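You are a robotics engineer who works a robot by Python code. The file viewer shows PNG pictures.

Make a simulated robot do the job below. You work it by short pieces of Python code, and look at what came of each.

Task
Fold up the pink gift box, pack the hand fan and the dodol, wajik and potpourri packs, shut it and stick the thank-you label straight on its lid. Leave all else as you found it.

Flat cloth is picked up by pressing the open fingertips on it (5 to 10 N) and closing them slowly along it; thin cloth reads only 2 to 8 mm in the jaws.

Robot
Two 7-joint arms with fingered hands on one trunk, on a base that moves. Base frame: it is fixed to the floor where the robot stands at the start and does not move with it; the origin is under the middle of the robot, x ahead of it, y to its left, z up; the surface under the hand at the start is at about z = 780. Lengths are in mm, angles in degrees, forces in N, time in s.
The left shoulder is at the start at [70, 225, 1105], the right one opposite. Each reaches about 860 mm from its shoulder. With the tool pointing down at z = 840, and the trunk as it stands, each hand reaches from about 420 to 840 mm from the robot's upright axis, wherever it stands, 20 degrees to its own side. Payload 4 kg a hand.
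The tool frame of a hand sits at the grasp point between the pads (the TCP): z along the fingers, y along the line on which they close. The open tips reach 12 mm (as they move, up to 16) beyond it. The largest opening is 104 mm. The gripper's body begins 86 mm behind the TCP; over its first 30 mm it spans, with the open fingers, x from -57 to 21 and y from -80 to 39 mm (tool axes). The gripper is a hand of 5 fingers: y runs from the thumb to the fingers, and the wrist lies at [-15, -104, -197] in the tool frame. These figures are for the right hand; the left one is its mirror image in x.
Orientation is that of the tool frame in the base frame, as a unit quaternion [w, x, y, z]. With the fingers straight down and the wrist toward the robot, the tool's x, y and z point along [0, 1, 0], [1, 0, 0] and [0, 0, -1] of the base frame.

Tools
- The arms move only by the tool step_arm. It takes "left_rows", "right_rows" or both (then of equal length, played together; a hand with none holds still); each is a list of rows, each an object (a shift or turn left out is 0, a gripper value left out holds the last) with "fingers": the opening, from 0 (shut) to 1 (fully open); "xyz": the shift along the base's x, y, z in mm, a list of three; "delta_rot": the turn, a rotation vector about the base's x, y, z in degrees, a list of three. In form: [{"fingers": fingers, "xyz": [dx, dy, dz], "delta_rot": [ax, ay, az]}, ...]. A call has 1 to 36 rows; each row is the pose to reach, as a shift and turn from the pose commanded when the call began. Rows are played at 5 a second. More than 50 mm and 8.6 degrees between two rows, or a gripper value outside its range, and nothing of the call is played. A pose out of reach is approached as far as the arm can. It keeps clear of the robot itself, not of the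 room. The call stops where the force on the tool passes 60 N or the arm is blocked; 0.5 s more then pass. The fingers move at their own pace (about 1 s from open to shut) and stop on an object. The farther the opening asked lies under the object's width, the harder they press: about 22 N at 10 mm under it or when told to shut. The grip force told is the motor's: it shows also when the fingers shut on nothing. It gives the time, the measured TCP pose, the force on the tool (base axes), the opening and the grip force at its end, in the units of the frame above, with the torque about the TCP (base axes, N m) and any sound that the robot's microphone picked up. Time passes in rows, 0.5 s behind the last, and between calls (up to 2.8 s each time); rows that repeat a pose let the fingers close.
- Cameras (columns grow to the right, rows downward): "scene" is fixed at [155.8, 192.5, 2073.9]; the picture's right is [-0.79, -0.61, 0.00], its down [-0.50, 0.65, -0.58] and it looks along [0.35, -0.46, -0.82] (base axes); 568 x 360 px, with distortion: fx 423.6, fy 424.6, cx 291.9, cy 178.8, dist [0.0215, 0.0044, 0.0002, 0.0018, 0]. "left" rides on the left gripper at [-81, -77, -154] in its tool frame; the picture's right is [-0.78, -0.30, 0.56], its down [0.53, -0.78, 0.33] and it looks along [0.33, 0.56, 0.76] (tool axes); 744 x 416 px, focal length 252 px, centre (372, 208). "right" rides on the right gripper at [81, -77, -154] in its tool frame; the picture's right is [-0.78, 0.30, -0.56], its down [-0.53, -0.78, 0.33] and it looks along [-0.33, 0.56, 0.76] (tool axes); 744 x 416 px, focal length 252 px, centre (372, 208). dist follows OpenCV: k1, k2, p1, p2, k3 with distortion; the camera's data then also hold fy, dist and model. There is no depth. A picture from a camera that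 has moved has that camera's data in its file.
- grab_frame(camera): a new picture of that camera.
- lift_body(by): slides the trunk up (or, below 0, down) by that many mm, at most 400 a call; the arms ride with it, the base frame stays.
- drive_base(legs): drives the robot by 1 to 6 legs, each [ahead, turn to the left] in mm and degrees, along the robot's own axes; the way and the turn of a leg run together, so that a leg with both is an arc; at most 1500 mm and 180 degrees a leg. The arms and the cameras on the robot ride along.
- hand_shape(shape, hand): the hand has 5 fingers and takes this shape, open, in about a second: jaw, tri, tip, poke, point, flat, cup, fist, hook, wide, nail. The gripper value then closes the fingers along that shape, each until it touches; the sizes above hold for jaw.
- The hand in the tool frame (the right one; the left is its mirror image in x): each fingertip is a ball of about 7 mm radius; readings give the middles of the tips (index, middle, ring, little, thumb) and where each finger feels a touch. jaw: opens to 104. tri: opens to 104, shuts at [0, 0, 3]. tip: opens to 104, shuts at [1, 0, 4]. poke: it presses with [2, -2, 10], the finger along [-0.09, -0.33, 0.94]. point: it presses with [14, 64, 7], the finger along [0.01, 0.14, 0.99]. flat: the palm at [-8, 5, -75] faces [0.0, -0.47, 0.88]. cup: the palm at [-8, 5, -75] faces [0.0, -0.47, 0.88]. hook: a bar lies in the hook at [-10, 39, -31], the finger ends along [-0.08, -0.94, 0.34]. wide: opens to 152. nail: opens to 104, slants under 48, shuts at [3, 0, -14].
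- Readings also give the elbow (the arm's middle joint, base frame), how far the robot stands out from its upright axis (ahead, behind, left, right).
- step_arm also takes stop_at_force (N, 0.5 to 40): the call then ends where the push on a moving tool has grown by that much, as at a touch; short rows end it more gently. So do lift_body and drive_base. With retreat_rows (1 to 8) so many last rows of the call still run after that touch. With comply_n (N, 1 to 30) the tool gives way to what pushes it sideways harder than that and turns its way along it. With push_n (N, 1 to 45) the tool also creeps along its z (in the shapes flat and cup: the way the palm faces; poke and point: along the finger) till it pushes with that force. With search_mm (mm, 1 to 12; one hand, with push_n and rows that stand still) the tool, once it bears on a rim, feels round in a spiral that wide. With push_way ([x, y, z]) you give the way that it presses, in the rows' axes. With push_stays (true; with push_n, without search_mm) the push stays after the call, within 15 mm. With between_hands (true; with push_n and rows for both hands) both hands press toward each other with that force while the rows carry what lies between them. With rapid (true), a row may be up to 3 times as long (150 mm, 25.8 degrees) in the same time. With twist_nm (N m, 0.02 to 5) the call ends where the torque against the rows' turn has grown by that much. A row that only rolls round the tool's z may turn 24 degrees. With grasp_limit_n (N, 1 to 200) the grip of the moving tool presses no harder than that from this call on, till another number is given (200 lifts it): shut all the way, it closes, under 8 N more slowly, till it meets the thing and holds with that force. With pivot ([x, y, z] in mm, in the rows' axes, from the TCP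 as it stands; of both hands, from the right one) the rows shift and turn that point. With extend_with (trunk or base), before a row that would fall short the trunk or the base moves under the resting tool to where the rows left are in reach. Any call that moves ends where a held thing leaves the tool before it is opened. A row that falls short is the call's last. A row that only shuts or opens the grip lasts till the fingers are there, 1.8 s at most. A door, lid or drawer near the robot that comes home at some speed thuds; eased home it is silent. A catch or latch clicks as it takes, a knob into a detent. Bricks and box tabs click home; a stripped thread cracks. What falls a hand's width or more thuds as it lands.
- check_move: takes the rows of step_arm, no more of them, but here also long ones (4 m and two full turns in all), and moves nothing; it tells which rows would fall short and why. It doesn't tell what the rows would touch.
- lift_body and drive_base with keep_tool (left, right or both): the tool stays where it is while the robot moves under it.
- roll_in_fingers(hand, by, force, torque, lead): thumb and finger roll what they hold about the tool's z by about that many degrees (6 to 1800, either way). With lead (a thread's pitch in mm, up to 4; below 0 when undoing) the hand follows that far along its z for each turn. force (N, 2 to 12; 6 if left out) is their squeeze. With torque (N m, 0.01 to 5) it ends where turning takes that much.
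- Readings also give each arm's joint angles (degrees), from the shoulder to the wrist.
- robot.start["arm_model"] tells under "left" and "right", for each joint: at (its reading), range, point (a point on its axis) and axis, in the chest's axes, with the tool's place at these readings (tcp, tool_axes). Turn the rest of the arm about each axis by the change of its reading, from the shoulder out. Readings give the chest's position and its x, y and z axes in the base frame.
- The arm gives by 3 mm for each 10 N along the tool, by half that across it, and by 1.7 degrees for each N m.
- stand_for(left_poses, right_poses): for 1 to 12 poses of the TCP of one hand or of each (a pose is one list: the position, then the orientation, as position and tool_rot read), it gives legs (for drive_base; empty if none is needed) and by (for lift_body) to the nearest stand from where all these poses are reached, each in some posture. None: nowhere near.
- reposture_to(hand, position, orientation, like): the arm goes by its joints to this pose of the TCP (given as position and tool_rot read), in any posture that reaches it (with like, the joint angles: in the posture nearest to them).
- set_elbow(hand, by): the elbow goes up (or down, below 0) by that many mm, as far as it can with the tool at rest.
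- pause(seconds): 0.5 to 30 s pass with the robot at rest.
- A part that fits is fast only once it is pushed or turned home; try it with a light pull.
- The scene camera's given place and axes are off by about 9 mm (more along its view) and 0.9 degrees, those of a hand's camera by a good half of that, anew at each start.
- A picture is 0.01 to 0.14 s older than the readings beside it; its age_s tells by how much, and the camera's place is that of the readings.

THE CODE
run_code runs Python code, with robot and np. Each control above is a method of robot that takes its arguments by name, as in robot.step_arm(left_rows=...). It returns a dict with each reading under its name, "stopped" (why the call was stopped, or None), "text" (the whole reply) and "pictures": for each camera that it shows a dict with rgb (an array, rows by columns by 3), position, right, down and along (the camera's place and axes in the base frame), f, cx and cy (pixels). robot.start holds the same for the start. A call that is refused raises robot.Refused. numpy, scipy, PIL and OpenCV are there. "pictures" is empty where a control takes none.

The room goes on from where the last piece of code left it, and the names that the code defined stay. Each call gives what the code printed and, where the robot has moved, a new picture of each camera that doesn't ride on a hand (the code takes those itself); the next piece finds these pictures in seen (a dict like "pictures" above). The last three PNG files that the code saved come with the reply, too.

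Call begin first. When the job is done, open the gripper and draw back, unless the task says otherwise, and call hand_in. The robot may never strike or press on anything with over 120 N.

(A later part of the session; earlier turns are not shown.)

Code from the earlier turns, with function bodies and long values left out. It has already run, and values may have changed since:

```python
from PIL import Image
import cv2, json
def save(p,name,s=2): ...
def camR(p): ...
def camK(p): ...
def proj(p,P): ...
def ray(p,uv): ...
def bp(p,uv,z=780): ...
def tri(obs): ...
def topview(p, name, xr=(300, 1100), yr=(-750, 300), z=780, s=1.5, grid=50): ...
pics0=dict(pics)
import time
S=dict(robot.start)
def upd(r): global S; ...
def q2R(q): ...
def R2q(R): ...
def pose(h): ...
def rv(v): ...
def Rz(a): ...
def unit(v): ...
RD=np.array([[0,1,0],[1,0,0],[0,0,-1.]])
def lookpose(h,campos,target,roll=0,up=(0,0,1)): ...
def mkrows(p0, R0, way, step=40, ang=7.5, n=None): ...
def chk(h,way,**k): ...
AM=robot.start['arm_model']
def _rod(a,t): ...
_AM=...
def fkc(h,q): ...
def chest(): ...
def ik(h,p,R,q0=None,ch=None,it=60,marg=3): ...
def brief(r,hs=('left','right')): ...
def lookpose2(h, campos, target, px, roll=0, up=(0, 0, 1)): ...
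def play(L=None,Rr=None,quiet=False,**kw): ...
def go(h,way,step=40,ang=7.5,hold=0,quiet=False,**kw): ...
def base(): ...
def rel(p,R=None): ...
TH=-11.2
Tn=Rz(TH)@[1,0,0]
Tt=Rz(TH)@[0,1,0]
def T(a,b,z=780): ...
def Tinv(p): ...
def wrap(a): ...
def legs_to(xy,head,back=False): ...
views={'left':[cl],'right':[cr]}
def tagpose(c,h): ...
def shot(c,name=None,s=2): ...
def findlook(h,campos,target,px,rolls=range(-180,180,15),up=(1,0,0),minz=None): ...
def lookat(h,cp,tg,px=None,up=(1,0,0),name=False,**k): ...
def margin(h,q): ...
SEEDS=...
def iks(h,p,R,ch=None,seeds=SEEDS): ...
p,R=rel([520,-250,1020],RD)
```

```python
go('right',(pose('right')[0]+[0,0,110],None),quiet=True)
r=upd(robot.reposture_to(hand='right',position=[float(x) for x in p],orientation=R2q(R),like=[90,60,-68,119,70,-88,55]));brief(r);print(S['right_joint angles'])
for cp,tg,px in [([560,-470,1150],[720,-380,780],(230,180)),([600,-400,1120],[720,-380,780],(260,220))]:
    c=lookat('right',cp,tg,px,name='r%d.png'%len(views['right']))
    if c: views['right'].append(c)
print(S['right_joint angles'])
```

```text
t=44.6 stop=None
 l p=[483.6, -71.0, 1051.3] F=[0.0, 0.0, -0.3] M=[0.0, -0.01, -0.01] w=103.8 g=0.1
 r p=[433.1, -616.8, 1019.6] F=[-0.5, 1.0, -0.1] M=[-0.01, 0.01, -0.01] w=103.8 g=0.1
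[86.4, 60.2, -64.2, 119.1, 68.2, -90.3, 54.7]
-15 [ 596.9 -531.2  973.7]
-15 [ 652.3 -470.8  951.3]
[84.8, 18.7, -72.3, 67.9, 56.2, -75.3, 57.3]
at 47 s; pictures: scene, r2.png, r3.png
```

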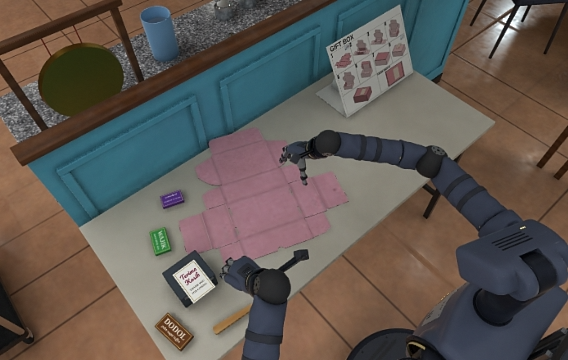

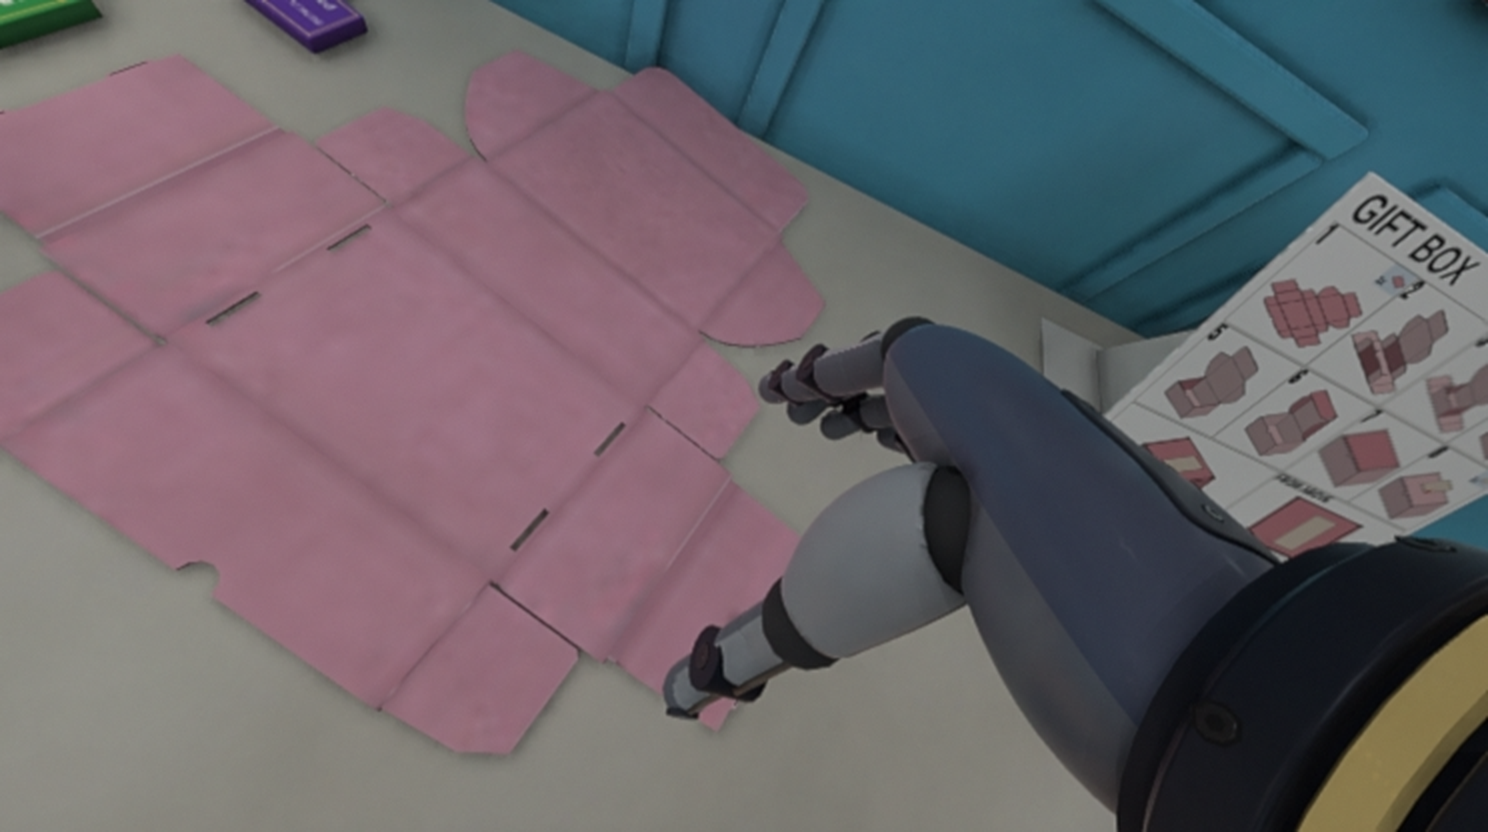

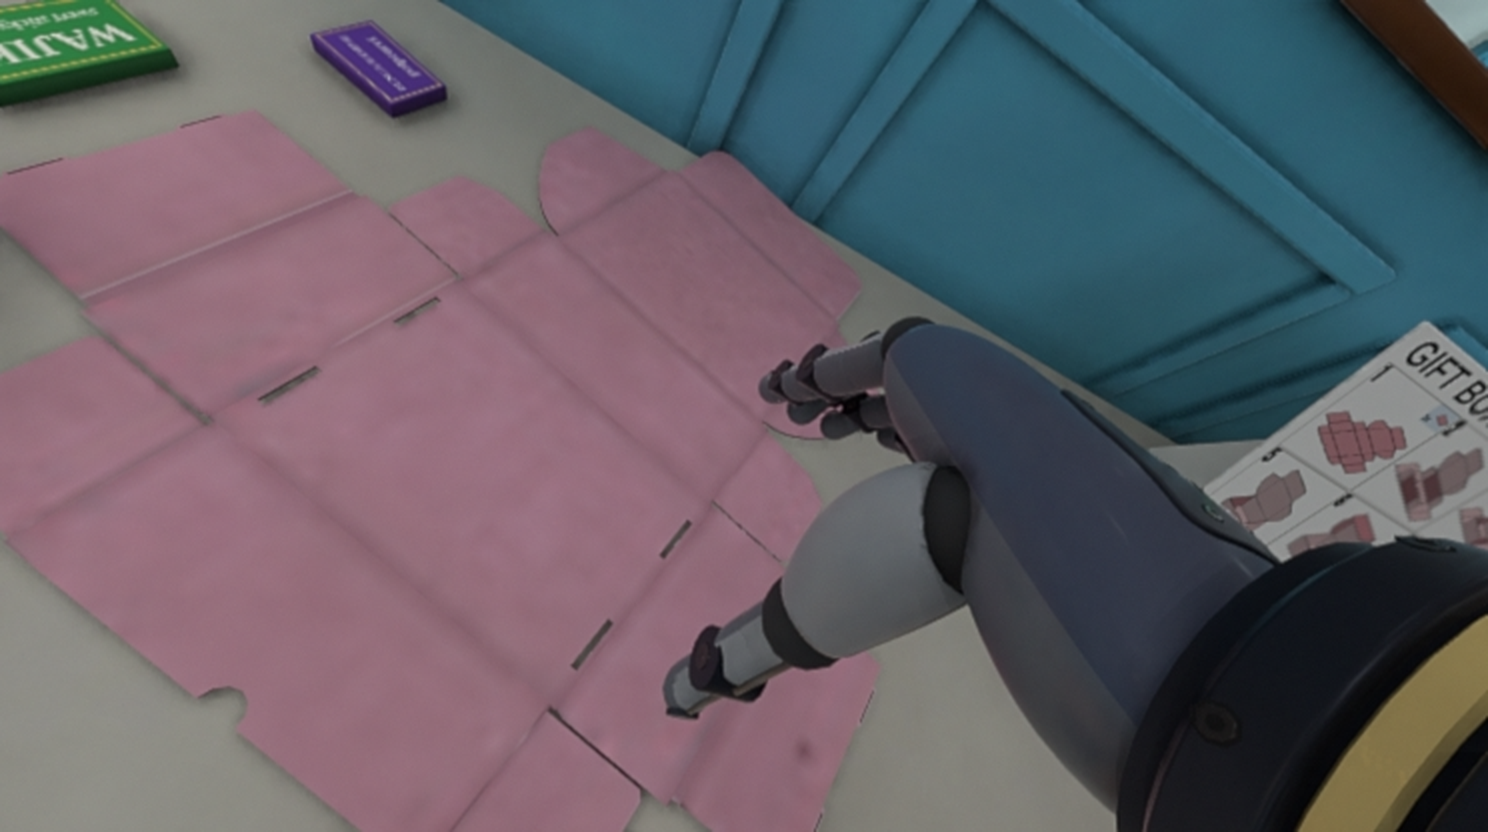

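```python
from scipy.optimize import least_squares
OBS={('left',0):dict(s1=(849,324),s2=(845,262),s3=(1127,239),s4=(1101,162),c3=(1146,277),c4=(1097,127),eFR=(1319,322),FRt=(1178,376),iRb=(1404,9),spot=(1397,107)),
('left',1):dict(s1=(855,453),s2=(871,349),s3=(1313,495),s4=(1306,338),c3=(1329,578),c4=(1315,270),c1=(838,504),c2=(868,304),FRt=(1337,774),lLr=(896,210),lRr=(1288,139)),
('left',2):dict(s1=(832,468),s2=(866,383),s3=(1141,591),s4=(1168,485),c3=(1131,647),c4=(1186,441),c1=(809,508),c2=(879,343),FRt=(1100,768),lLr=(920,267),lRr=(1201,343),lRt=(1340,245),lLt=(884,153),eFR=(1234,803),eFRi=(1254,708),iRf=(1462,774),iLb=(703,296),spot=(1419,649),eBR=(1317,398)),
('left',3):dict(s1=(875,443),s2=(881,367),s3=(1230,395),s4=(1201,289),c3=(1256,452),c4=(1198,245),FRt=(1298,606),lRr=(1163,170),lRt=(1257,29),lLr=(892,272),iLf=(724,490),iLb=(749,379),eBR=(1325,133)),
('left',4):dict(s1=(983,494),s2=(965,443),s3=(1270,137),s4=(1179,152),c3=(1345,113),c4=(1156,152),lRt=(1129,93),iLf=(857,677)),
('right',0):dict(s3=(373,86),s4=(472,75),c3=(323,96),c4=(516,77),FRt=(170,109),lRr=(583,65),lRt=(697,111),eFR=(290,205),eFRi=(383,184),iRf=(497,294),iRb=(629,240),spot=(541,239),eBR=(616,133)),
('right',1):dict(s1=(341,135),s2=(455,211),s3=(341,391),s4=(498,438),c3=(231,368),c4=(553,460),lRr=(633,476),lRt=(735,566),iRb=(613,766),spot=(445,738),eBR=(647,566)),
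('right',2):dict(s1=(233,308),s2=(349,237),s3=(529,529),s4=(610,439),c1=(164,343),c2=(386,203),c3=(493,583),c4=(648,407),FRt=(381,710),eFR=(511,753),eFRi=(578,652),iRf=(717,730),iLb=(182,55),lLr=(486,160),lRr=(699,331),lLt=(517,51),lRt=(825,305)),
('right',3):dict(s1=(289,384),s2=(417,310),s3=(592,644),s4=(676,539),c1=(211,423),c2=(459,277),c3=(551,709),c4=(714,503),iLb=(256,111),spot=(803,749),lLt=(590,126))}
names=sorted({n for o in OBS.values() for n in o})
def corr(c,x):
    W=camR(c);U,_,Vt=np.linalg.svd(W);W=U@Vt
    d=dict(c);d['position']=np.array(c['position'])+W.T@x[:3];W2=rv(x[3:6])@W
    d['right'],d['down'],d['along']=W2;return d
P0={n:np.mean([bp(views[h][i],np.array(o[n])/2,782) for (h,i),o in OBS.items() if n in o],0) for n in names}
keys=list(OBS)
def resid(x):
    cal={'left':x[:6],'right':x[6:12]};P=x[12:12+3*len(names)].reshape(-1,3);V=x[12+3*len(names):].reshape(-1,6);r=[]
    for k,(h,i) in enumerate(keys):
        c=corr(views[h][i],cal[h]+V[k]);o=OBS[(h,i)]
        r.append(((proj(c,P[[names.index(n) for n in o]])-np.array(list(o.values()))/2)/0.6).ravel())
    r.append(x[:12]/np.array([3,3,3,.4,.4,.4]*2));r.append((V/np.array([.5,.5,.5,.1,.1,.1])).ravel())
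    return np.concatenate(r)
x0=np.r_[np.zeros(12),np.concatenate([P0[n] for n in names]),np.zeros(6*len(keys))]
sol=least_squares(resid,x0,loss='soft_l1')
np.set_printoptions(precision=2)
print(np.sqrt(np.mean(resid(x0)**2)),np.sqrt(np.mean(sol.fun**2)),sol.x[:12]);print(sol.x[12+3*len(names):].reshape(-1,6))
np.set_printoptions(precision=1)
PB=dict(zip(names,sol.x[12:12+3*len(names)].reshape(-1,3)))
cen=np.mean([PB[k] for k in('s1','s2','s3','s4')],0);ey=unit((PB['s1']+PB['s2']-PB['s3']-PB['s4'])*[1,1,0]);ex=np.cross(ey,[0,0,1])
print(cen,np.degrees(np.arctan2(ex[1],ex[0])))
for n in names: print(n,PB[n],np.array([(PB[n]-cen)@ex,(PB[n]-cen)@ey]))
```

```text
2.939979902504739 1.2237886361572305 [ 0.26 -0.5   2.4   0.16  0.38  0.06 -1.45  0.14  2.07 -0.08  0.06 -0.06]
[[ 0.25 -0.05  0.05  0.08 -0.04  0.03]
 [-0.02 -0.08 -0.01 -0.04  0.   -0.02]
 [-0.07  0.03  0.17  0.    0.15 -0.03]
 [-0.18  0.37 -0.15 -0.02 -0.05 -0.03]
 [ 0.04 -0.23  0.    0.    0.01  0.06]
 [-0.2   0.23 -0.13  0.02  0.03  0.05]
 [ 0.13  0.05  0.33 -0.01 -0.03 -0.05]
 [-0.07 -0.14 -0.11 -0.02  0.02 -0.01]
 [ 0.1  -0.13  0.01  0.01 -0.02  0.01]]
[ 702.4 -371.4  784.1] -31.010247163945063
FRt [ 506.1 -391.   783.4] [-158.2 -118. ]
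c1 [ 696.9 -229.   781.9] [-78.1 119.2]
c2 [ 828.  -309.6  789.5] [ 75.8 117.6]
c3 [ 574.9 -433.1  782.8] [ -77.5 -118.6]
c4 [ 709.1 -514.1  782.9] [  79.3 -118.8]
eBR [ 726.5 -607.   782.5] [ 142.  -189.5]
eFR [ 483.7 -461.9  781.8] [-140.9 -190.3]
eFRi [ 534.1 -491.3  782.7] [ -82.5 -189.5]
iLb [ 914.6 -157.9  781.3] [ 71.9 292.3]
iLf [788.1 -90.1 787.1] [-71.5 285.3]
iRb [ 612.1 -657.8  782.1] [  70.1 -292. ]
iRf [ 493.  -585.3  782.7] [ -69.3 -291.2]
lLr [ 898.  -359.8  783.3] [161.7 110.7]
lLt [1038.  -355.6  778.9] [279.5 186.4]
lRr [ 784.8 -550.6  782.1] [ 162.9 -111.2]
lRt [ 843.6 -670.1  782.4] [ 274.9 -183.3]
s1 [ 726.5 -252.8  784.4] [-40.5 114. ]
s2 [ 796.  -294.2  784.3] [ 40.5 114.4]
s3 [ 609.  -448.5  783.6] [ -40.4 -114.2]
s4 [ 678.2 -490.   784. ] [  40.4 -114.2]
spot [ 560.  -593.6  783.3] [  -7.6 -263.8]
at 47 s; pictures: none, as the robot has not moved
```

```python
CAL={'left':sol.x[:6].copy(),'right':sol.x[6:12].copy(),'scene':np.zeros(6)}
def shot(c,name=None,s=2):
    r=robot.grab_frame(camera=c);p=dict(r['pictures'][c])
    if c!='scene': tagpose(p,c)
    p=corr(p,CAL[c])
    if name is not False: save(p,name or c+'.png',3 if c=='scene' and s==2 else s)
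    return p
def planeview(p,O,up,left,ur,lr,s=2,grid=20,name=None):
    us=np.arange(ur[1],ur[0],-1/s);ls=np.arange(lr[1],lr[0],-1/s)
    L,U=np.meshgrid(ls,us);P=np.asarray(O,float)+U[...,None]*np.asarray(up)+L[...,None]*np.asarray(left)
    uv=(proj(p,P.reshape(-1,3)).reshape(U.shape+(2,))-0.5).astype(np.float32)
    im=np.ascontiguousarray(cv2.remap(p['rgb'],uv[...,0],uv[...,1],cv2.INTER_CUBIC))
    if grid:
        ov=im.copy()
        for x in range(int(np.ceil(ur[0]/grid)*grid),int(ur[1]),grid):
            r=int(round((ur[1]-x)*s));cv2.line(ov,(0,r),(im.shape[1],r),(255,255,0),1)
            for I in(im,ov):cv2.putText(I,str(x),(2,r-2),0,0.4,(255,255,255),1)
        for y in range(int(np.ceil(lr[0]/grid)*grid),int(lr[1]),grid):
            c=int(round((lr[1]-y)*s));cv2.line(ov,(c,0),(c,im.shape[0]),(255,255,0),1)
            for I in(im,ov):cv2.putText(I,str(y),(c+2,12),0,0.4,(255,255,255),1)
        im=cv2.addWeighted(im,0.8,ov,0.2,0)
    if name: Image.fromarray(im).save(name)
    return im
c=corr(views['left'][2],CAL['left'])
planeview(c,[cen[0],cen[1],783],ex,ey,(-180,420),(-320,320),s=2.2,name='top.png');
# scene calibration
sc=pics0['scene_clear'];save(sc,'scene.png',3)
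im=Image.fromarray(sc['rgb']).crop((140,115,360,360)).resize((220*6,245*6),Image.BICUBIC);im.save('scene.png')
```

```text
at 47 s; pictures: top.png, scene.png
```

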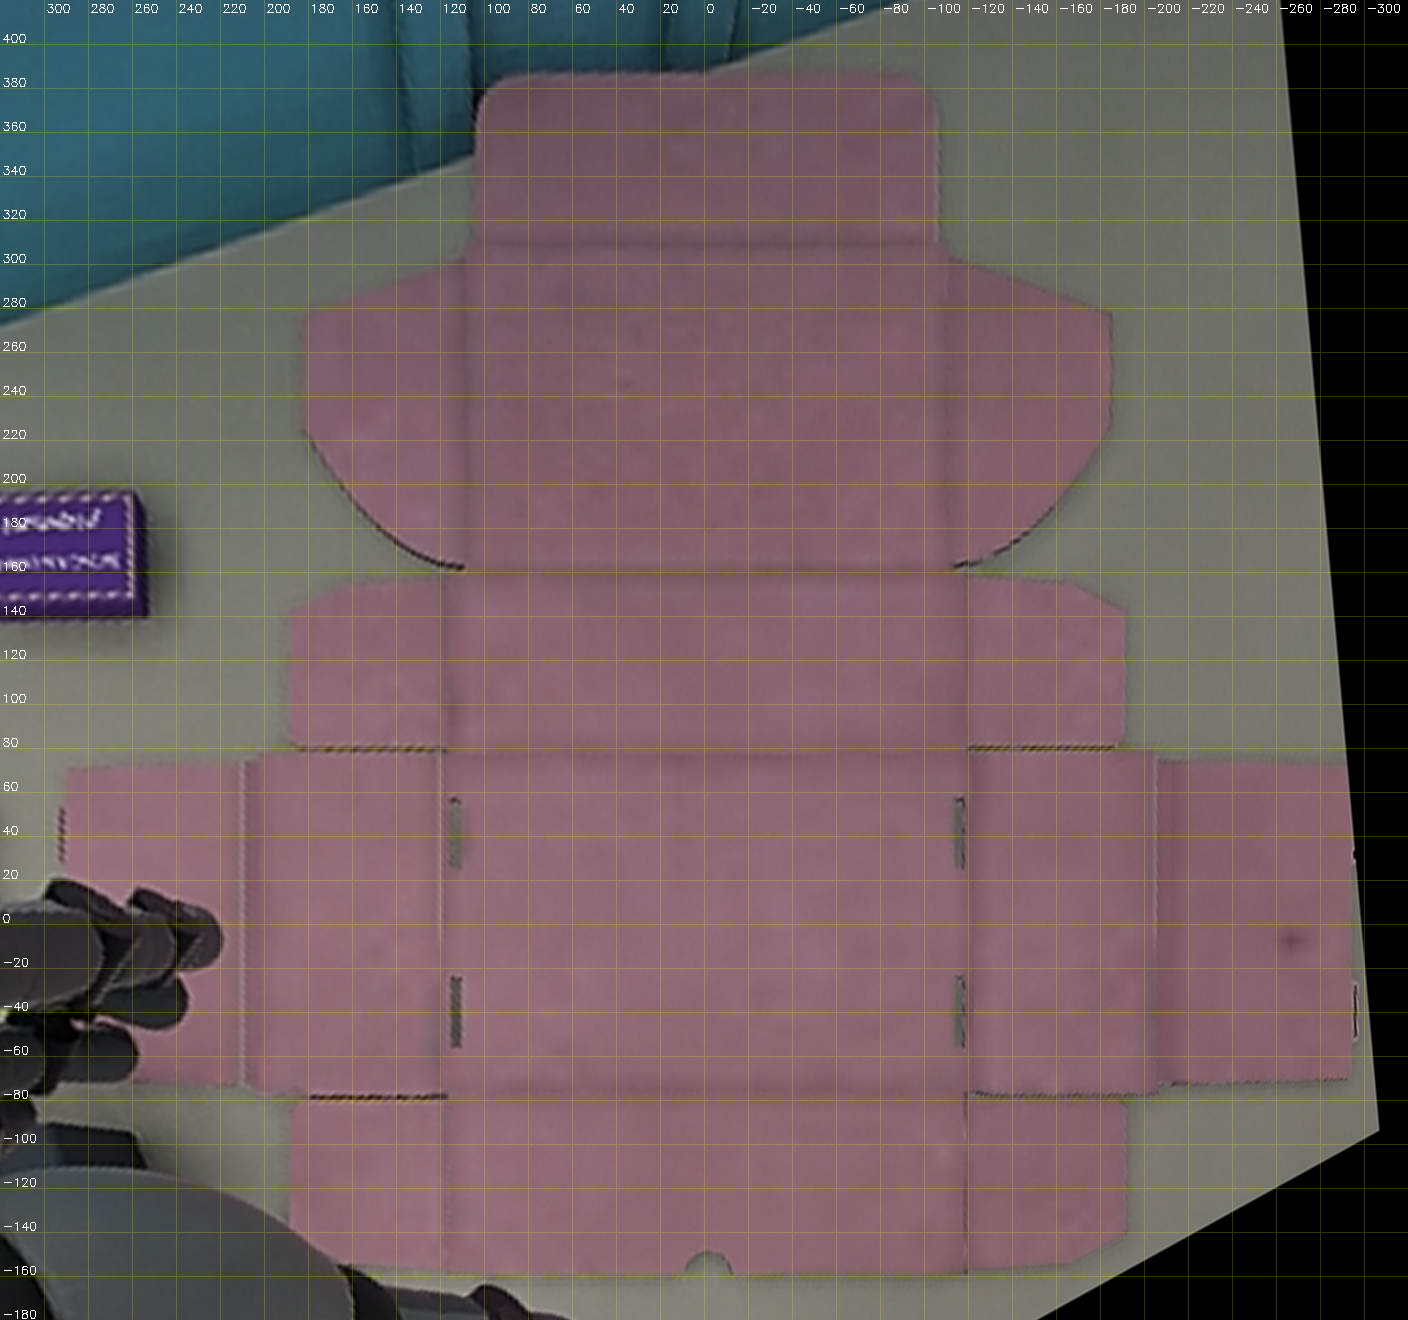

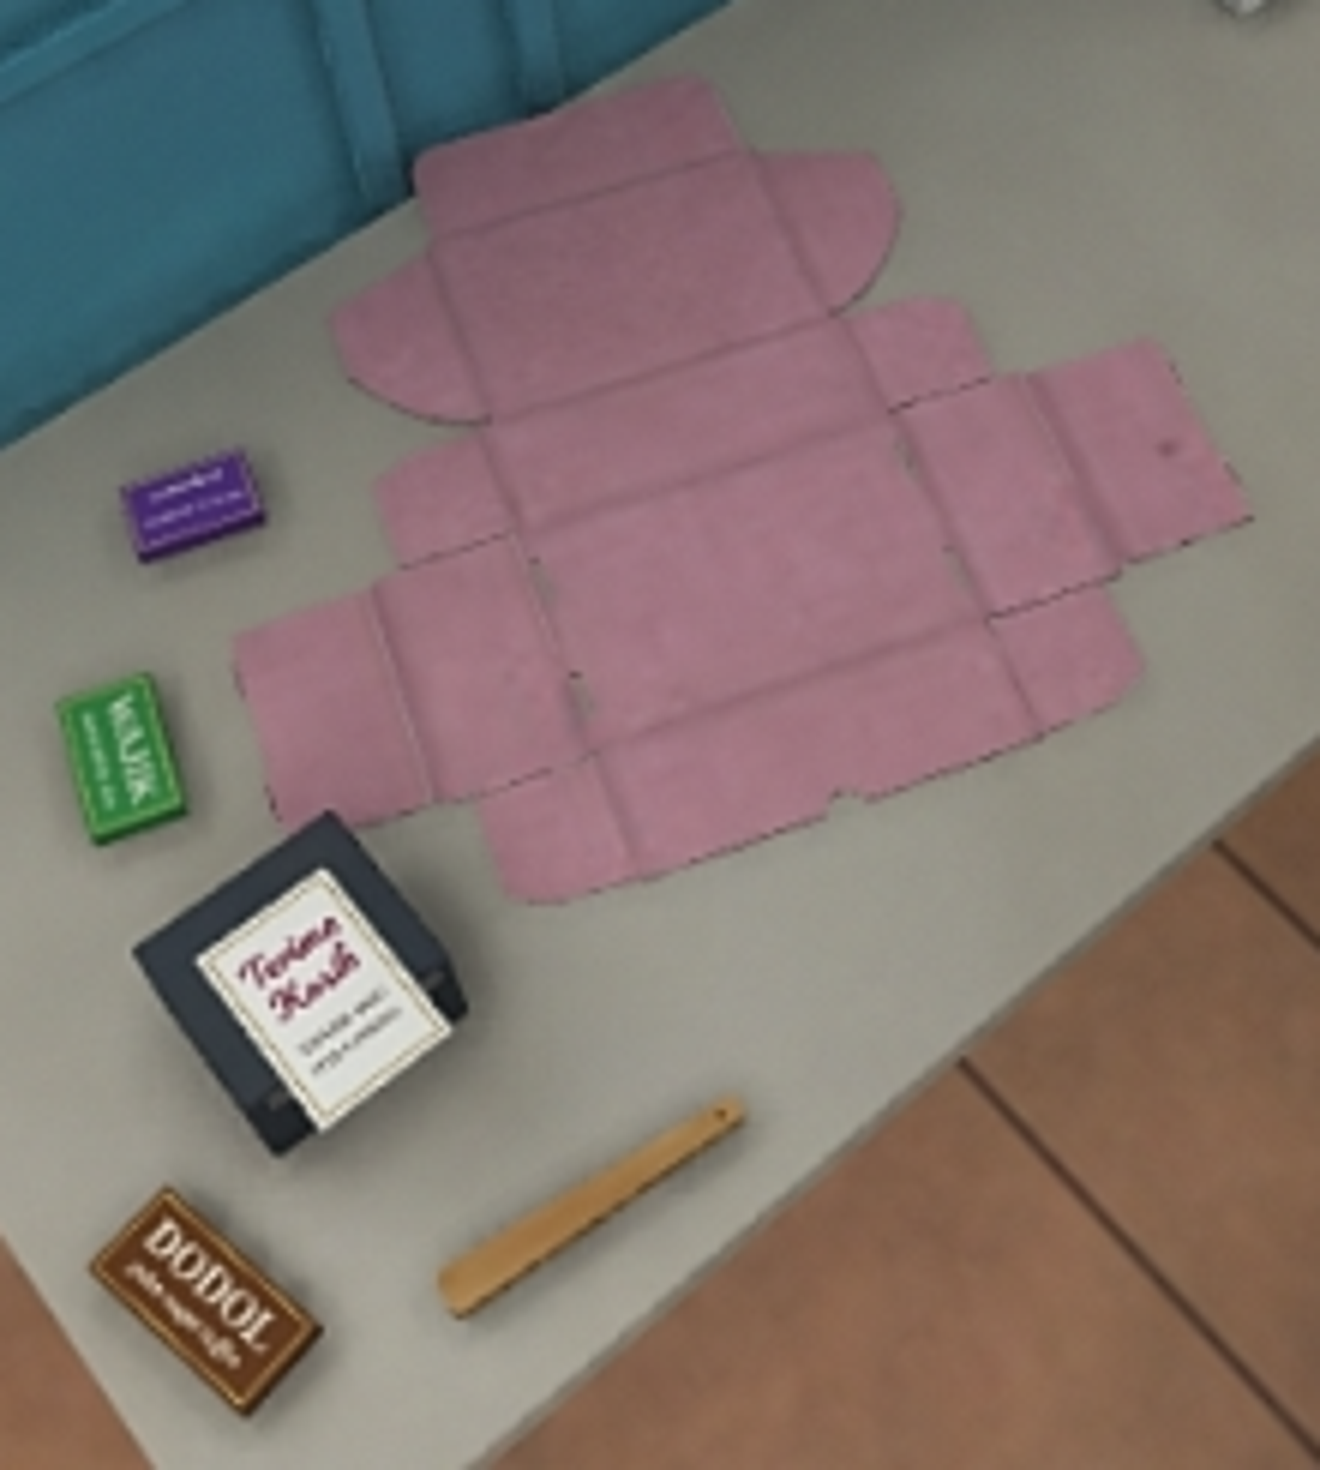

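```python
sp=[((1253,518),(-71,-291)),((1155,338),(71,-291)),((232,637),(71,291)),((988,621),(-78,-119)),((890,412),(79,-119)),((515,532),(79,119)),((595,752),(-78,119)),((1044,738),(-159,-118)),((840,793),(-149,0)),((877,152),(278,-184)),((328,317),(278,184)),((1146,672),(-141,-190)),((1167,447),(-7.6,-264)),((492,416),(162,110)),((832,313),(162,-110))]
uv=np.array([a for a,b in sp])/6+[140,115];PW=np.array([[cen[0],cen[1],783]+ex*b[0]+ey*b[1] for a,b in sp])
f=lambda x:np.r_[((proj(corr(sc,x),PW)-uv)/0.4).ravel(),x/np.array([6,6,9,.7,.7,.7])]
s2=least_squares(f,np.zeros(6));print(s2.x,np.abs(s2.fun).max());CAL['scene']=s2.x
go('right',rel([540,-130,1000],RD),quiet=True)
p,R=pose('right')
c=lookat('left',p+R@np.array([330,-10,-90]),p+R@np.array([0,0,-60]),(540,200),up=(0,0,1),name='left.png')
print(S['left_joint angles'])
```

```text
[ 3.5  0.1 16.8 -0.1 -0.   0.1] 1.8621758827817898
-75 [ 484.4 -318.5  967.8]
[55.6, 52.2, -59.7, 102.7, 119.0, -38.7, 51.2]
at 52 s; pictures: scene, left.png
```

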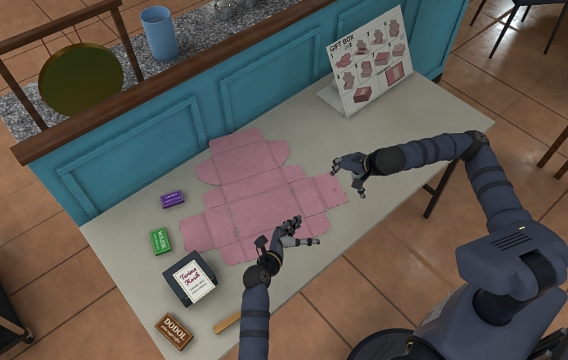

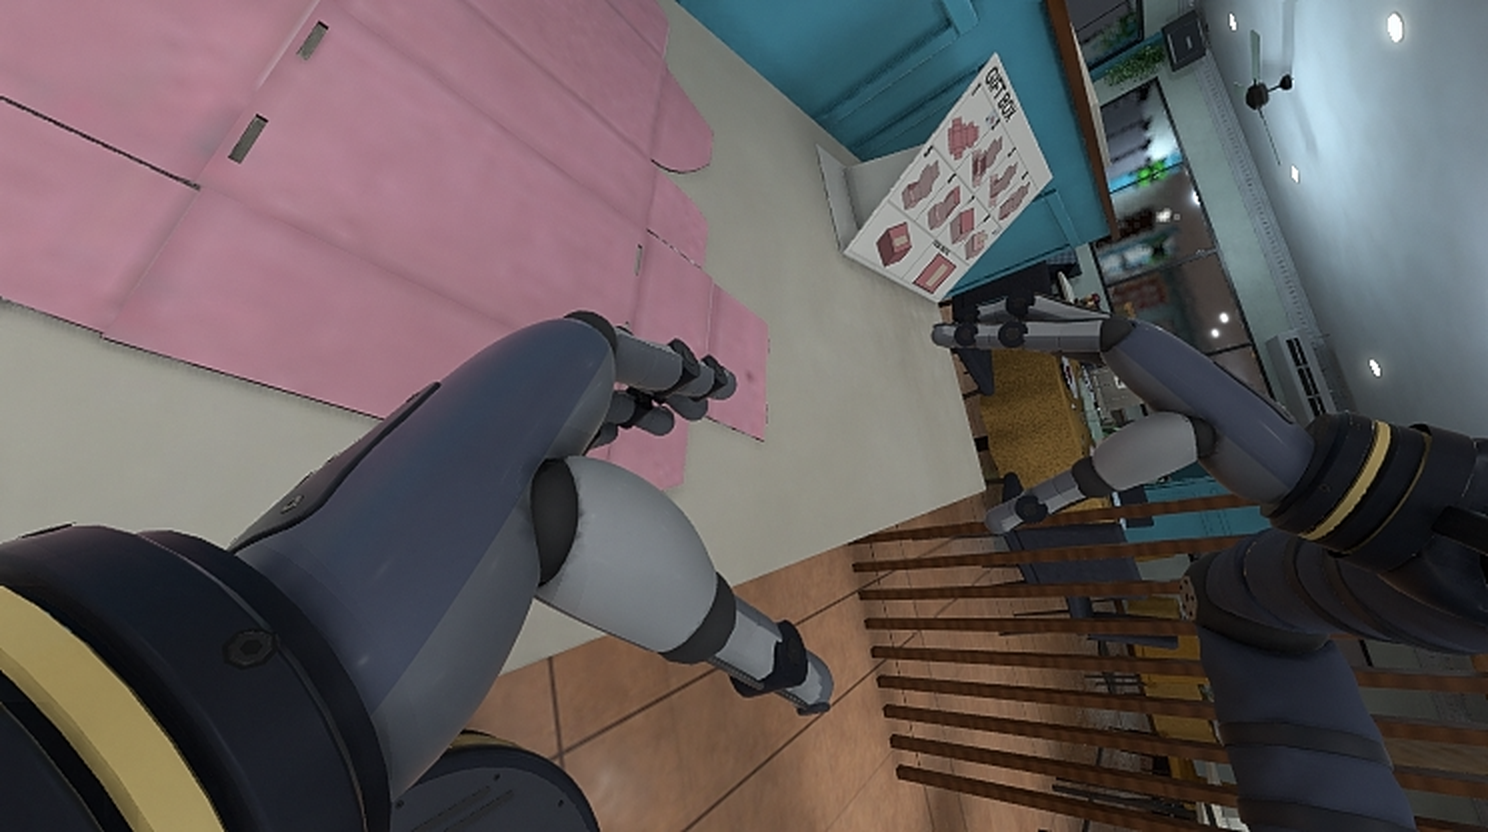

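```python
def fing(h,v,n=6,**k):
    rows=[{'fingers':float(v)}]*n
    return play(rows if h=='left' else None,rows if h=='right' else None,**k)
def shape(h,s): return upd(robot.hand_shape(shape=s,hand=h))
tiles=[]
def tile(lbl):
    c=shot('left',False);p,R=pose('right')
    im=planeview(c,p+R[:,0]*5,-R[:,2],R[:,1],(-25,170),(-110,120),s=2,grid=20)
    im=np.clip(im.astype(float)*1.5,0,255).astype(np.uint8)
    cv2.putText(im,lbl,(150,385),0,0.7,(255,255,0),2);tiles.append(im);print(lbl,S['right_fingertips'],S['right_grip_width'])
fing('right',0,quiet=True);tile('jaw shut')
for s_ in ['poke','point','flat']:
    shape('right',s_);tile(s_)
shape('right','nail');tile('nail open')
fing('right',0.4,quiet=True);tile('nail .4')
fing('right',0.0,quiet=True);tile('nail 0')
shape('right','tip');fing('right',0.0,quiet=True);tile('tip 0')
shape('right','hook');tile('hook')
Image.fromarray(np.vstack([np.hstack(tiles[i:i+3]) for i in(0,3,6)])).save('shapes.png')
```

```text
jaw shut [[4.4, 2.6, 3.8], [-10.2, 2.0, 2.4], [-26.5, 4.3, -0.1], [-43.3, 6.8, -11.8], [-2.0, -2.9, 1.9]] 0.1
poke [[0.6, 8.8, 5.0], [-8.9, -2.9, -42.4], [-24.2, -7.2, -53.0], [-37.7, -8.2, -56.7], [36.7, 40.2, -31.3]] 0.1
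point [[13.5, 62.2, 0.8], [-9.6, -6.8, -55.6], [-25.4, -9.5, -56.6], [-37.5, -11.5, -60.3], [17.4, 37.7, -24.5]] 0.1
flat [[11.8, 92.1, -19.3], [-11.1, 99.4, -12.3], [-33.3, 92.9, -19.2], [-57.7, 67.7, -28.1], [42.1, 57.0, -47.8]] 0.1
nail open [[1.6, 61.1, 1.0], [-9.2, -3.1, -42.0], [-24.5, -7.7, -49.7], [-37.8, -8.6, -54.7], [8.7, -53.2, 3.7]] 100.0
nail .4 [[0.4, 28.0, -14.0], [-8.7, -4.0, -47.8], [-24.5, -6.4, -56.2], [-35.7, -8.1, -61.8], [1.0, -28.3, -15.0]] 42.5
nail 0 [[5.2, 2.9, -14.2], [-9.8, -2.5, -56.3], [-23.8, -6.9, -62.8], [-35.8, -6.5, -68.3], [2.4, -6.7, -15.5]] 0.1
tip 0 [[2.4, 0.9, 2.6], [-8.8, -3.0, -55.0], [-25.2, -5.7, -61.2], [-36.6, -6.7, -66.4], [-4.6, -3.6, 2.1]] 0.0
hook [[8.0, 33.8, -15.0], [-9.9, 37.7, -10.1], [-29.4, 33.2, -15.0], [-47.2, 25.1, -28.8], [45.8, 50.4, -42.0]] 40.0
at 74 s; pictures: scene, shapes.png
```

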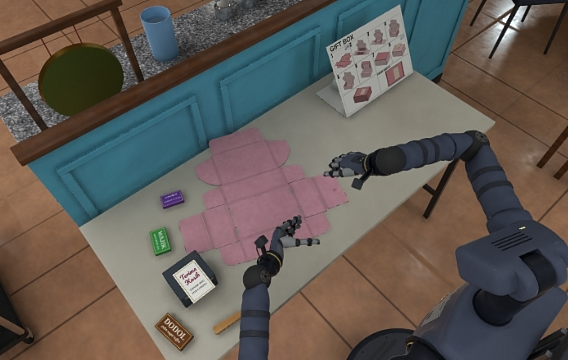

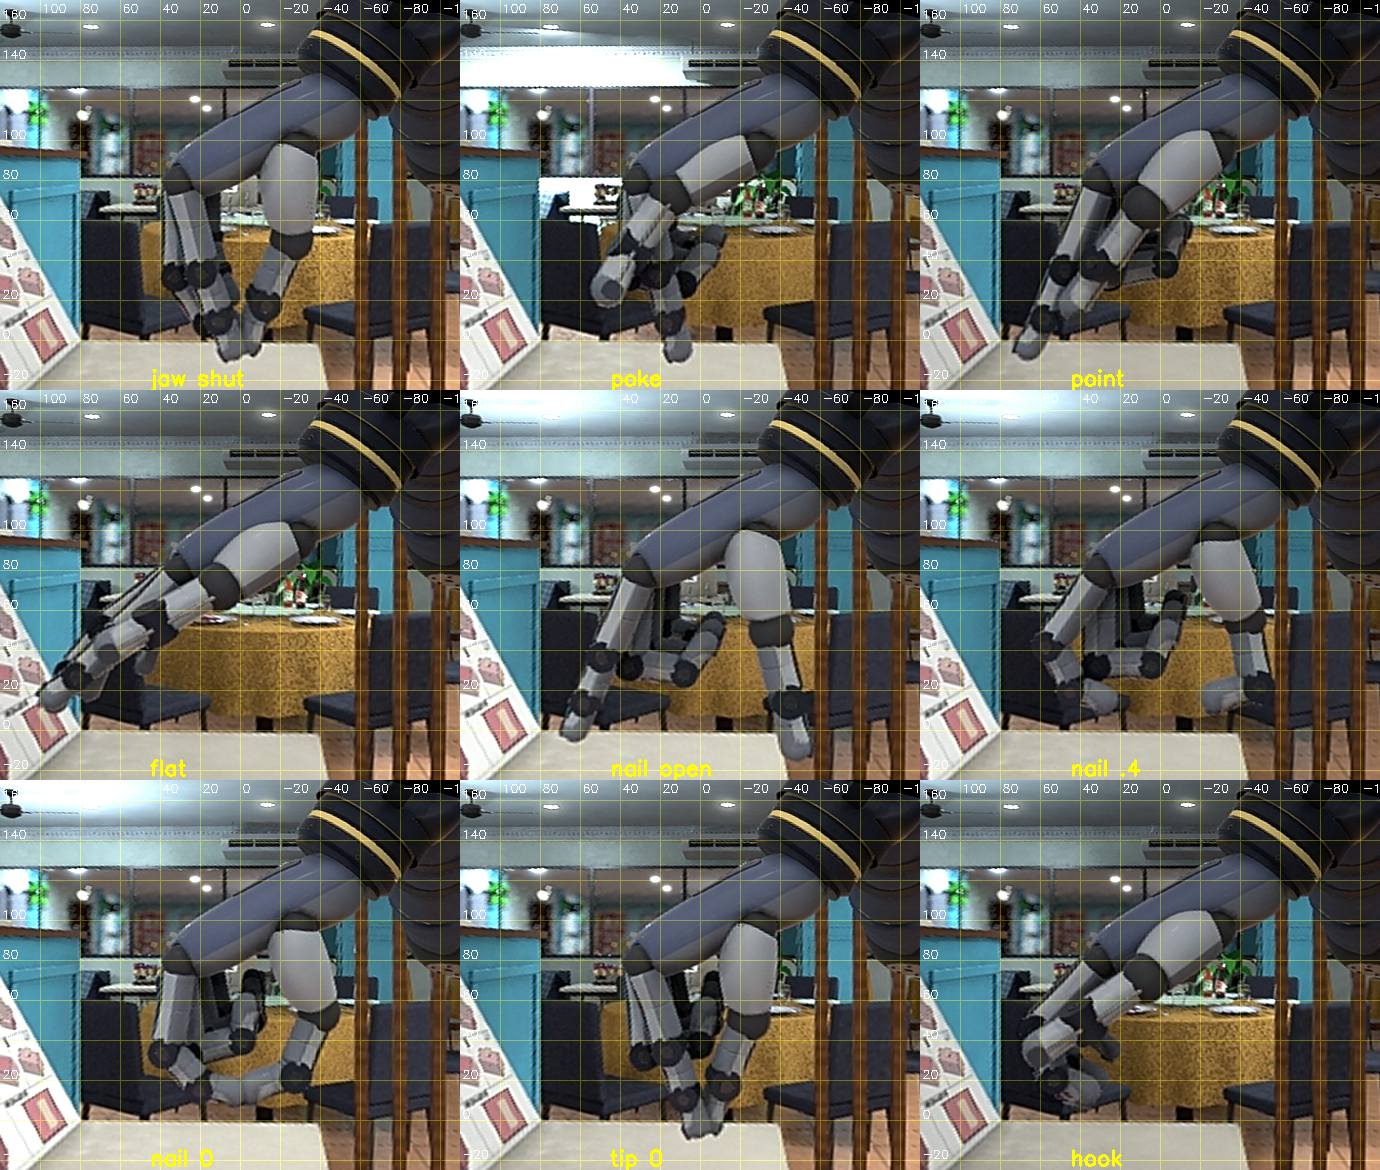

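```python
shape('right','jaw');fing('right',1,quiet=True)
ZT=780.
BX=dict(x=cen[0],y=cen[1],yaw=-31.0,z=781.5,F=0,B=0,eFL=0,eFR=0,eBL=0,eBR=0,lid=0,tuck=0,fL=0,fR=0,oL=0,oR=0,sL=0,sR=0,iL=0,iR=0)
def H(axis,pt,ang):
    R=_rod(np.array(axis,float),np.radians(ang));M=np.eye(4);M[:3,:3]=R;M[:3,3]=np.array(pt,float)-R@np.array(pt,float);return M
def boxframe(b=None):
    b=b or BX;M=np.eye(4);M[:3,:3]=Rz(b['yaw']);M[:3,3]=[b['x'],b['y'],b['z']];return M
def panels(b=None,world=True):
    b=b or BX;M0=boxframe(b) if world else np.eye(4);out={}
    def add(n,M,pts): P=np.array([[x,y,0,1] for x,y in pts],float);out[n]=((M@P.T).T[:,:3],M)
    add('base',M0,[(-77,-121),(77,-121),(77,121),(-77,121)])
    MF=M0@H([0,1,0],[-77,0,0],b['F']);add('F',MF,[(-77,-118),(-159,-118),(-159,-11),(-151,-7),(-149,0),(-151,7),(-159,11),(-159,118),(-77,118)])
    MB=M0@H([0,-1,0],[77,0,0],b['B']);add('B',MB,[(77,-118),(160,-118),(160,118),(77,118)])
    ML=MB@H([0,-1,0],[160,0,0],b['lid']);add('lid',ML,[(160,-109.5),(309,-109.5),(309,109.5),(160,109.5)])
    add('tuck',ML@H([0,-1,0],[309,0,0],b['tuck']),[(309,-105),(370,-104),(382,-99),(387,-87),(387,87),(382,99),(370,104),(309,105)])
    for s,k in((1,'L'),(-1,'R')):
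        for t,w,M in((-1,'F',MF),(1,'B',MB)):
            add('e'+w+k,M@H([s,0,0],[0,118*s,0],b['e'+w+k]),[(80*t,118*s),(80*t,186*s),(84*t,190*s),(141*t,190*s),(155*t,165*s),(158*t,118*s)])
        add('f'+k,ML@H([s,0,0],[0,109.5*s,0],b['f'+k]),[(162,109.5*s),(166,128*s),(178,148*s),(198,168*s),(225,184*s),(278,184*s),(302,109.5*s)])
        Mo=M0@H([s,0,0],[0,121*s,0],b['o'+k]);add('o'+k,Mo,[(-78,121*s),(78,121*s),(78,204*s),(-78,204*s)])
        Ms=Mo@H([s,0,0],[0,204*s,0],b['s'+k]);add('s'+k,Ms,[(-74,204*s),(74,204*s),(74,211*s),(-74,211*s)])
        add('i'+k,Ms@H([s,0,0],[0,211*s,0],b['i'+k]),[(-74,211*s),(74,211*s),(71,291*s),(53,291*s),(53,294*s),(27,294*s),(27,291*s),(-27,291*s),(-27,294*s),(-53,294*s),(-53,291*s),(-71,291*s)])
        for t in(-1,1): add('slot%s%d'%(k,t),M0,[(25*t,111.5*s),(56*t,111.5*s),(56*t,116.5*s),(25*t,116.5*s)])
    return out
def Bw(X,Y,Z=0): 
    M=boxframe();return M[:3,:3]@np.array([X,Y,0.])+[BX['x'],BX['y'],ZT+Z]
def Binv(p): return Rz(-BX['yaw'])@(np.asarray(p,float)-[BX['x'],BX['y'],ZT])
def BR(R): return Rz(BX['yaw'])@R
def overlay(c,name,s=2,crop=None,b=None,pts=None,wire=True,gain=1):
    h,w=c['rgb'].shape[:2];crop=crop or (0,0,w,h)
    im=np.array(Image.fromarray(c['rgb']).crop(crop).resize((int((crop[2]-crop[0])*s),int((crop[3]-crop[1])*s)),Image.BICUBIC))
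    if gain!=1: im=np.clip(im*float(gain),0,255).astype(np.uint8)
    if wire:
      for n,(P,M) in panels(b).items():
        Q=np.vstack([P[i]+(P[(i+1)%len(P)]-P[i])*np.linspace(0,1,6)[:,None] for i in range(len(P))])
        ok=((Q-c['position'])@c['along'])>20
        uv=(proj(c,Q)-crop[:2])*s-0.5
        for i in range(len(Q)-1):
            if ok[i] and ok[i+1] and np.abs(uv[i:i+2]).max()<1e4: cv2.line(im,tuple((uv[i]*16).astype(int)),tuple((uv[i+1]*16).astype(int)),(0,255,0),1,cv2.LINE_AA,4)
    if pts is not None:
        for u in (proj(c,pts)-crop[:2])*s: cv2.circle(im,tuple(u.astype(int)),4,(255,255,0),1)
    if name: Image.fromarray(im).save(name)
    return im
def pinkmask(c):
    a=cv2.GaussianBlur(c['rgb'].astype(np.float32),(0,0),0.6);r,g,b=a[...,0],a[...,1],a[...,2]
    v=(r-g)/(r+g+10);w=(b-g)/(r+g+10)
    pink=np.clip((v-0.035)/0.08,0,1)*(w>-0.025)*(b<r)
    bg=(1-pink)*((np.abs(v)<0.12)&(w<0.0)&(g>75)|((g>r*1.3)&(g>50))|((r>g)&(g>b*1.15)&(g>60)))
    return pink,bg
def silh(c,b,only=None):
    h,w=c['rgb'].shape[:2];m=np.zeros((h*2,w*2),np.uint8)
    for n,(P,M) in panels(b).items():
        if n.startswith('slot'): continue
        if (((P-c['position'])@c['along'])<15).any(): continue
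        cv2.fillPoly(m,[np.round((proj(c,P)*2-0.5)*16).astype(np.int32)],255,cv2.LINE_8,4)
    return cv2.resize(m,(w,h),interpolation=cv2.INTER_AREA)/255.
from scipy.optimize import minimize
def fitsil(cs,keys,step=3,apply=True):
    ms=[pinkmask(c) for c in cs]
    def cost(x):
        b=dict(BX);b.update(zip(keys,x));t=0
        for c,(pk,bg) in zip(cs,ms):
            s=silh(c,b);t+=(pk*(1-s)).sum()+(bg*s).sum()
        return t
    x=np.array([BX[k] for k in keys],float);c0=cost(x)
    for st in(step,step/3):
        sim=np.vstack([x]+[x+np.eye(len(x))[i]*st*(0.4 if keys[i]=='yaw' else 1) for i in range(len(x))])
        o=minimize(cost,x,method='Nelder-Mead',options=dict(initial_simplex=sim,xatol=0.1,fatol=0.5,maxfev=300));x=o.x
    print('fit',dict(zip(keys,np.round(x,1).tolist())),round(c0),round(o.fun))
    if apply: BX.update(zip(keys,[float(v) for v in x]))
scc=corr(pics0['scene_clear'],CAL['scene'])
t=time.time();fitsil([scc],['x','y','yaw'],apply=False);fitsil([corr(views['left'][2],CAL['left'])],['x','y','yaw'],apply=False);fitsil([corr(views['right'][2],CAL['right'])],['x','y','yaw'],apply=False);print(time.time()-t,BX)
# table edge
ep=[bp(corr(views['left'][0],CAL['left']),np.array(u)/2) for u in[(620,757),(1190,551),(1480,441)]]+[bp(corr(views['right'][0],CAL['right']),np.array(u)/2) for u in[(10,225),(370,425),(1055,812)]]
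print(Tinv(np.array(ep)))
```

```text
fit {'x': 703.6, 'y': -371.5, 'yaw': -31.0} 1792 1769
fit {'x': 701.7, 'y': -373.8, 'yaw': -30.8} 2780 2108
fit {'x': 702.2, 'y': -371.2, 'yaw': -31.0} 5405 5283
1.727137565612793 {'x': np.float64(702.4206408792849), 'y': np.float64(-371.39037369273734), 'yaw': -31.0, 'z': 781.5, 'F': 0, 'B': 0, 'eFL': 0, 'eFR': 0, 'eBL': 0, 'eBR': 0, 'lid': 0, 'tuck': 0, 'fL': 0, 'fR': 0, 'oL': 0, 'oR': 0, 'sL': 0, 'sR': 0, 'iL': 0, 'iR': 0}
[[    5.    290.2   780. ]
 [    2.9  -223.8   780. ]
 [    4.6  -362.5   780. ]
 [    4.1  -302.2   780. ]
 [    5.5  -479.8   780. ]
 [    5.9 -1200.5   780. ]]
at 77 s; pictures: scene
```

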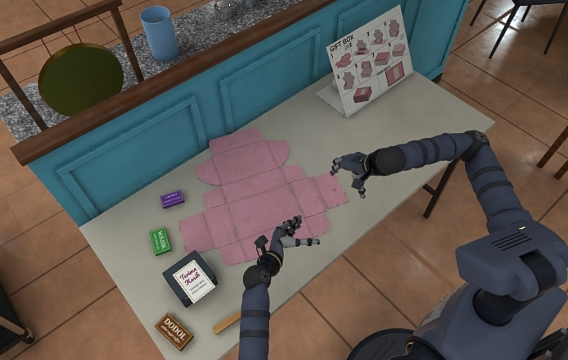

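```python
go('left',rel([480,300,1050],RD),quiet=True);print(S['left_joint angles'])
RT=Rz(TH)@RD
go('right',(T(120,-640,830),RT),quiet=True)
r=go('right',(T(120,-640,780),RT),step=4,stop_at_force=3)
print(r['text'])
```

```text
[90.9, 71.7, -62.2, 122.3, 77.3, -89.7, 48.1]
t=86.1 stop=stopped in row 12 (right hand): the force on the tool changed by as much as was asked; the commanded pose now lies on the row's line, as far along as the tool got
 r p=[453.8, -742.7, 791.1] F=[-0.4, 0.9, 0.2] M=[-0.01, 0.02, -0.01] w=95.3 g=0.2
    ["right joints allow a turn about the tool's z of: [140.0, -180.0]", "stopped in row 12 (right hand): the force on the tool changed by as much as was asked; the commanded pose now lies on the row's line, as far along as the tool got"]
t: 86.1
left_position: [477.6, -71.3, 1051.1]
left_tool_rot: [0.002, 0.76, 0.65, -0.002]
left_wrist_force: [-0.7, 0.9, 0.0]
left_moment: [-0.02, 0.02, 0.01]
left_grip_width: 103.8
left_gripper_force: 0.0
left_shape: jaw
left_fingertips: [[-5.8, 57.9, 3.0], [11.3, 59.2, 3.9], [27.9, 60.3, 0.0], [42.6, 57.4, -19.4], [-0.5, -58.6, 2.6]]
left_joint angles: [94.5, 71.9, -65.7, 122.0, 78.3, -89.1, 48.3]
left_elbow: [228.7, 203.0, 1121.6]
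right_position: [453.8, -742.7, 791.1]
right_tool_rot: [0.001, 0.773, 0.635, 0.001]
right_wrist_force: [-0.4, 0.9, 0.2]
right_moment: [-0.01, 0.02, -0.01]
right_grip_width: 95.3
right_gripper_force: 0.2
right_shape: jaw
right_fingertips: [[6.8, 59.2, 2.9], [-11.2, 58.9, 4.5], [-27.1, 60.2, -0.3], [-42.9, 55.8, -17.9], [-0.2, -59.2, 1.2]]
right_touch: [-, [-8.8, 61.8, 12.5], -, -, -]
right_joint angles: [64.9, 71.1, -80.0, 104.4, 51.2, -50.5, 48.4]
right_elbow: [64.2, -846.9, 1051.7]
right joints allow a turn about the tool's z of: [140.0, -180.0]
trunk travel left (down, up): [-598.0, 342.0]
robot x, y, heading: [-40.4, -289.0, -9.1]
stands out: [629.0, 270.0, 606.0, 600.0]
chest position: [-37.8, -292.9, 1103.0]
chest axes: [[0.9881, -0.1537, 0.0001], [0.1537, 0.9881, -0.0001], [-0.0001, 0.0001, 1.0]]
stopped in row 12 (right hand): the force on the tool changed by as much as was asked; the commanded pose now lies on the row's line, as far along as the tool got
at 86 s; pictures: scene
```

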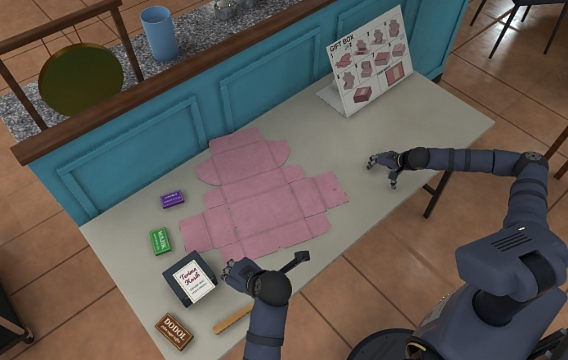

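```python
def brief(r,hs=('left','right')):
    s='t=%.1f stop=%s'%(r['t'],(r['stopped'] or '')[:110])
    for h in hs:
        s+='\n %s B=%s F(B)=%s w=%s g=%s touch=%s q=%s'%(h[0],Binv(r[h+'_position']),Rz(-BX['yaw'])@np.array(r[h+'_wrist_force']),r[h+'_grip_width'],r[h+'_gripper_force'],r.get(h+'_touch'),np.round(r[h+'_joint angles']).astype(int).tolist())
    extra=[l for l in r['text'].split('\n') if l and not l.startswith(('left_','right_','t:','trunk','robot x','stands','chest','left joints','right joints','stopped in','at '))]
    if extra: s+='\n  '+' | '.join(extra)[:600]
    print(s)
def play(L=None,Rr=None,quiet=False,**kw):
    a={}
    if L is not None: a['left_rows']=L
    if Rr is not None: a['right_rows']=Rr
    r=upd(robot.step_arm(**a,**kw))
    extra=[l for l in r['text'].split('\n') if l and not l.startswith(('left_','right_','t:','trunk','robot x','stands','chest','left joints','right joints','at ','mean','the force'))]
    if not quiet or r['stopped'] or extra: brief(r,[h for h,x in(('left',L),('right',Rr)) if x is not None])
    return r
def Rx(a): return rv([a,0,0])
def Ry(a): return rv([0,a,0])
Rp=BR(RD)@Rx(-1.3)
go('right',[(pose('right')[0]+[0,0,60],None),(Bw(0,0,60),Rp),(Bw(0,0,24),Rp)],quiet=True)
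go('right',(Bw(0,0,8),Rp),step=3,stop_at_force=3)
p,R=pose('right')
go('right',(p,R),hold=5,push_n=8)
p,R=pose('right')
go('right',(p-Tt*120-Tn*40,R),step=10,push_n=8)
```

```text
t=92.3 stop=
 r B=[-0.3 -0.1 50.6] F(B)=[ 1.  -0.5  0.6] w=95.3 g=0.1 touch=None q=[83, -21, -91, 12, 53, -64, 65]
  right hand out of reach, approached as far as the arm can: row 15 (row 15: the arm would meet the robot's body; short by 24.0 mm and 0.0 degrees)
t=94.3 stop=
 r B=[-0.1 -0.2 42.3] F(B)=[-0.4 -0.3 -0.2] w=95.3 g=0.0 touch=None q=[82, -21, -93, 12, 54, -64, 65]
  right hand out of reach, approached as far as the arm can: row 4 (row 4: the arm would meet the robot's body; short by 5.0 mm and 0.0 degrees)
t=95.0 stop=
 r B=[ 0.7  0.1 39.9] F(B)=[-0.  -0.9 -0.1] w=95.3 g=0.0 touch=None q=[82, -22, -92, 9, 54, -62, 64]
  right hand out of reach, approached as far as the arm can: row 1 (row 1: the arm would meet the robot's body; short by 0.0 mm and 0.0 degrees)
t=98.1 stop=
 r B=[   3.5 -124.4   11.5] F(B)=[-0.5  3.   8.4] w=94.0 g=0.0 touch=[None, [-10.7, 62.9, 10.9], None, None, [2.7, -65.0, 7.1]] q=[81, 14, -95, 66, 45, -72, 85]
at 98 s; pictures: scene
```

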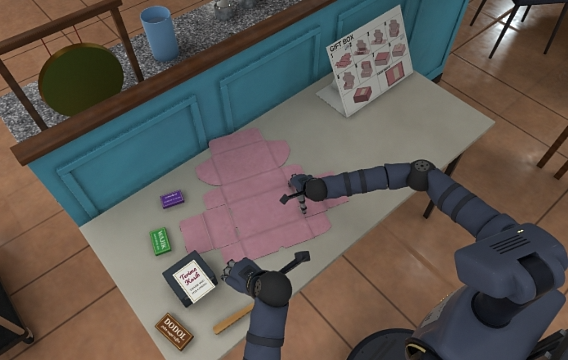

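```python
class Short(Exception): pass
_play=play
def play(L=None,Rr=None,quiet=False,ok_short=False,**kw):
    r=_play(L,Rr,quiet,**kw)
    if 'out of reach' in r['text'] and not ok_short: raise Short('fell short')
    return r
def sc_(name=False): return shot('scene',name)
p,R=pose('right');go('right',(p+[0,0,170],R),quiet=True)
r=upd(robot.lift_body(by=-70));brief(r)
r=upd(robot.drive_base(legs=[[50,-2]]));print(base(),Tinv([*base()[:2],0]),S['chest position'])
c=sc_();fitsil([c],['x','y','yaw']);print(Tinv([BX['x'],BX['y'],0]))
print(chk('right',[(Bw(0,0,10),BR(RD))]))
```

```text
t=103.0 stop=
 l B=[-346.9  142.6  202.1] F(B)=[-0.3  0.3 -0.6] w=103.8 g=0.1 touch=None q=[98, 71, -67, 121, 80, -90, 48]
 r B=[   2.7 -128.7  109.1] F(B)=[ 0.1 -1.   0. ] w=95.5 g=0.1 touch=None q=[96, 15, -89, 69, 58, -85, 76]
[  13.6 -301.9  -10.7] [-396.  -293.5    0. ] [10.5, -303.0, 1021.2]
fit {'x': 701.8, 'y': -373.0, 'yaw': -30.4} 1520 1459
[ 292.9 -229.6    0. ]
every row is in reach
right fingertips at the last pose, as now bent (base frame): [[757.0, -398.0, 788.0], [748.0, -412.0, 786.0], [741.0, -426.0, 790.0], [729.0, -438.0, 808.0], [651.0, -342.0, 789.0]]
at 105 s; pictures: scene
```

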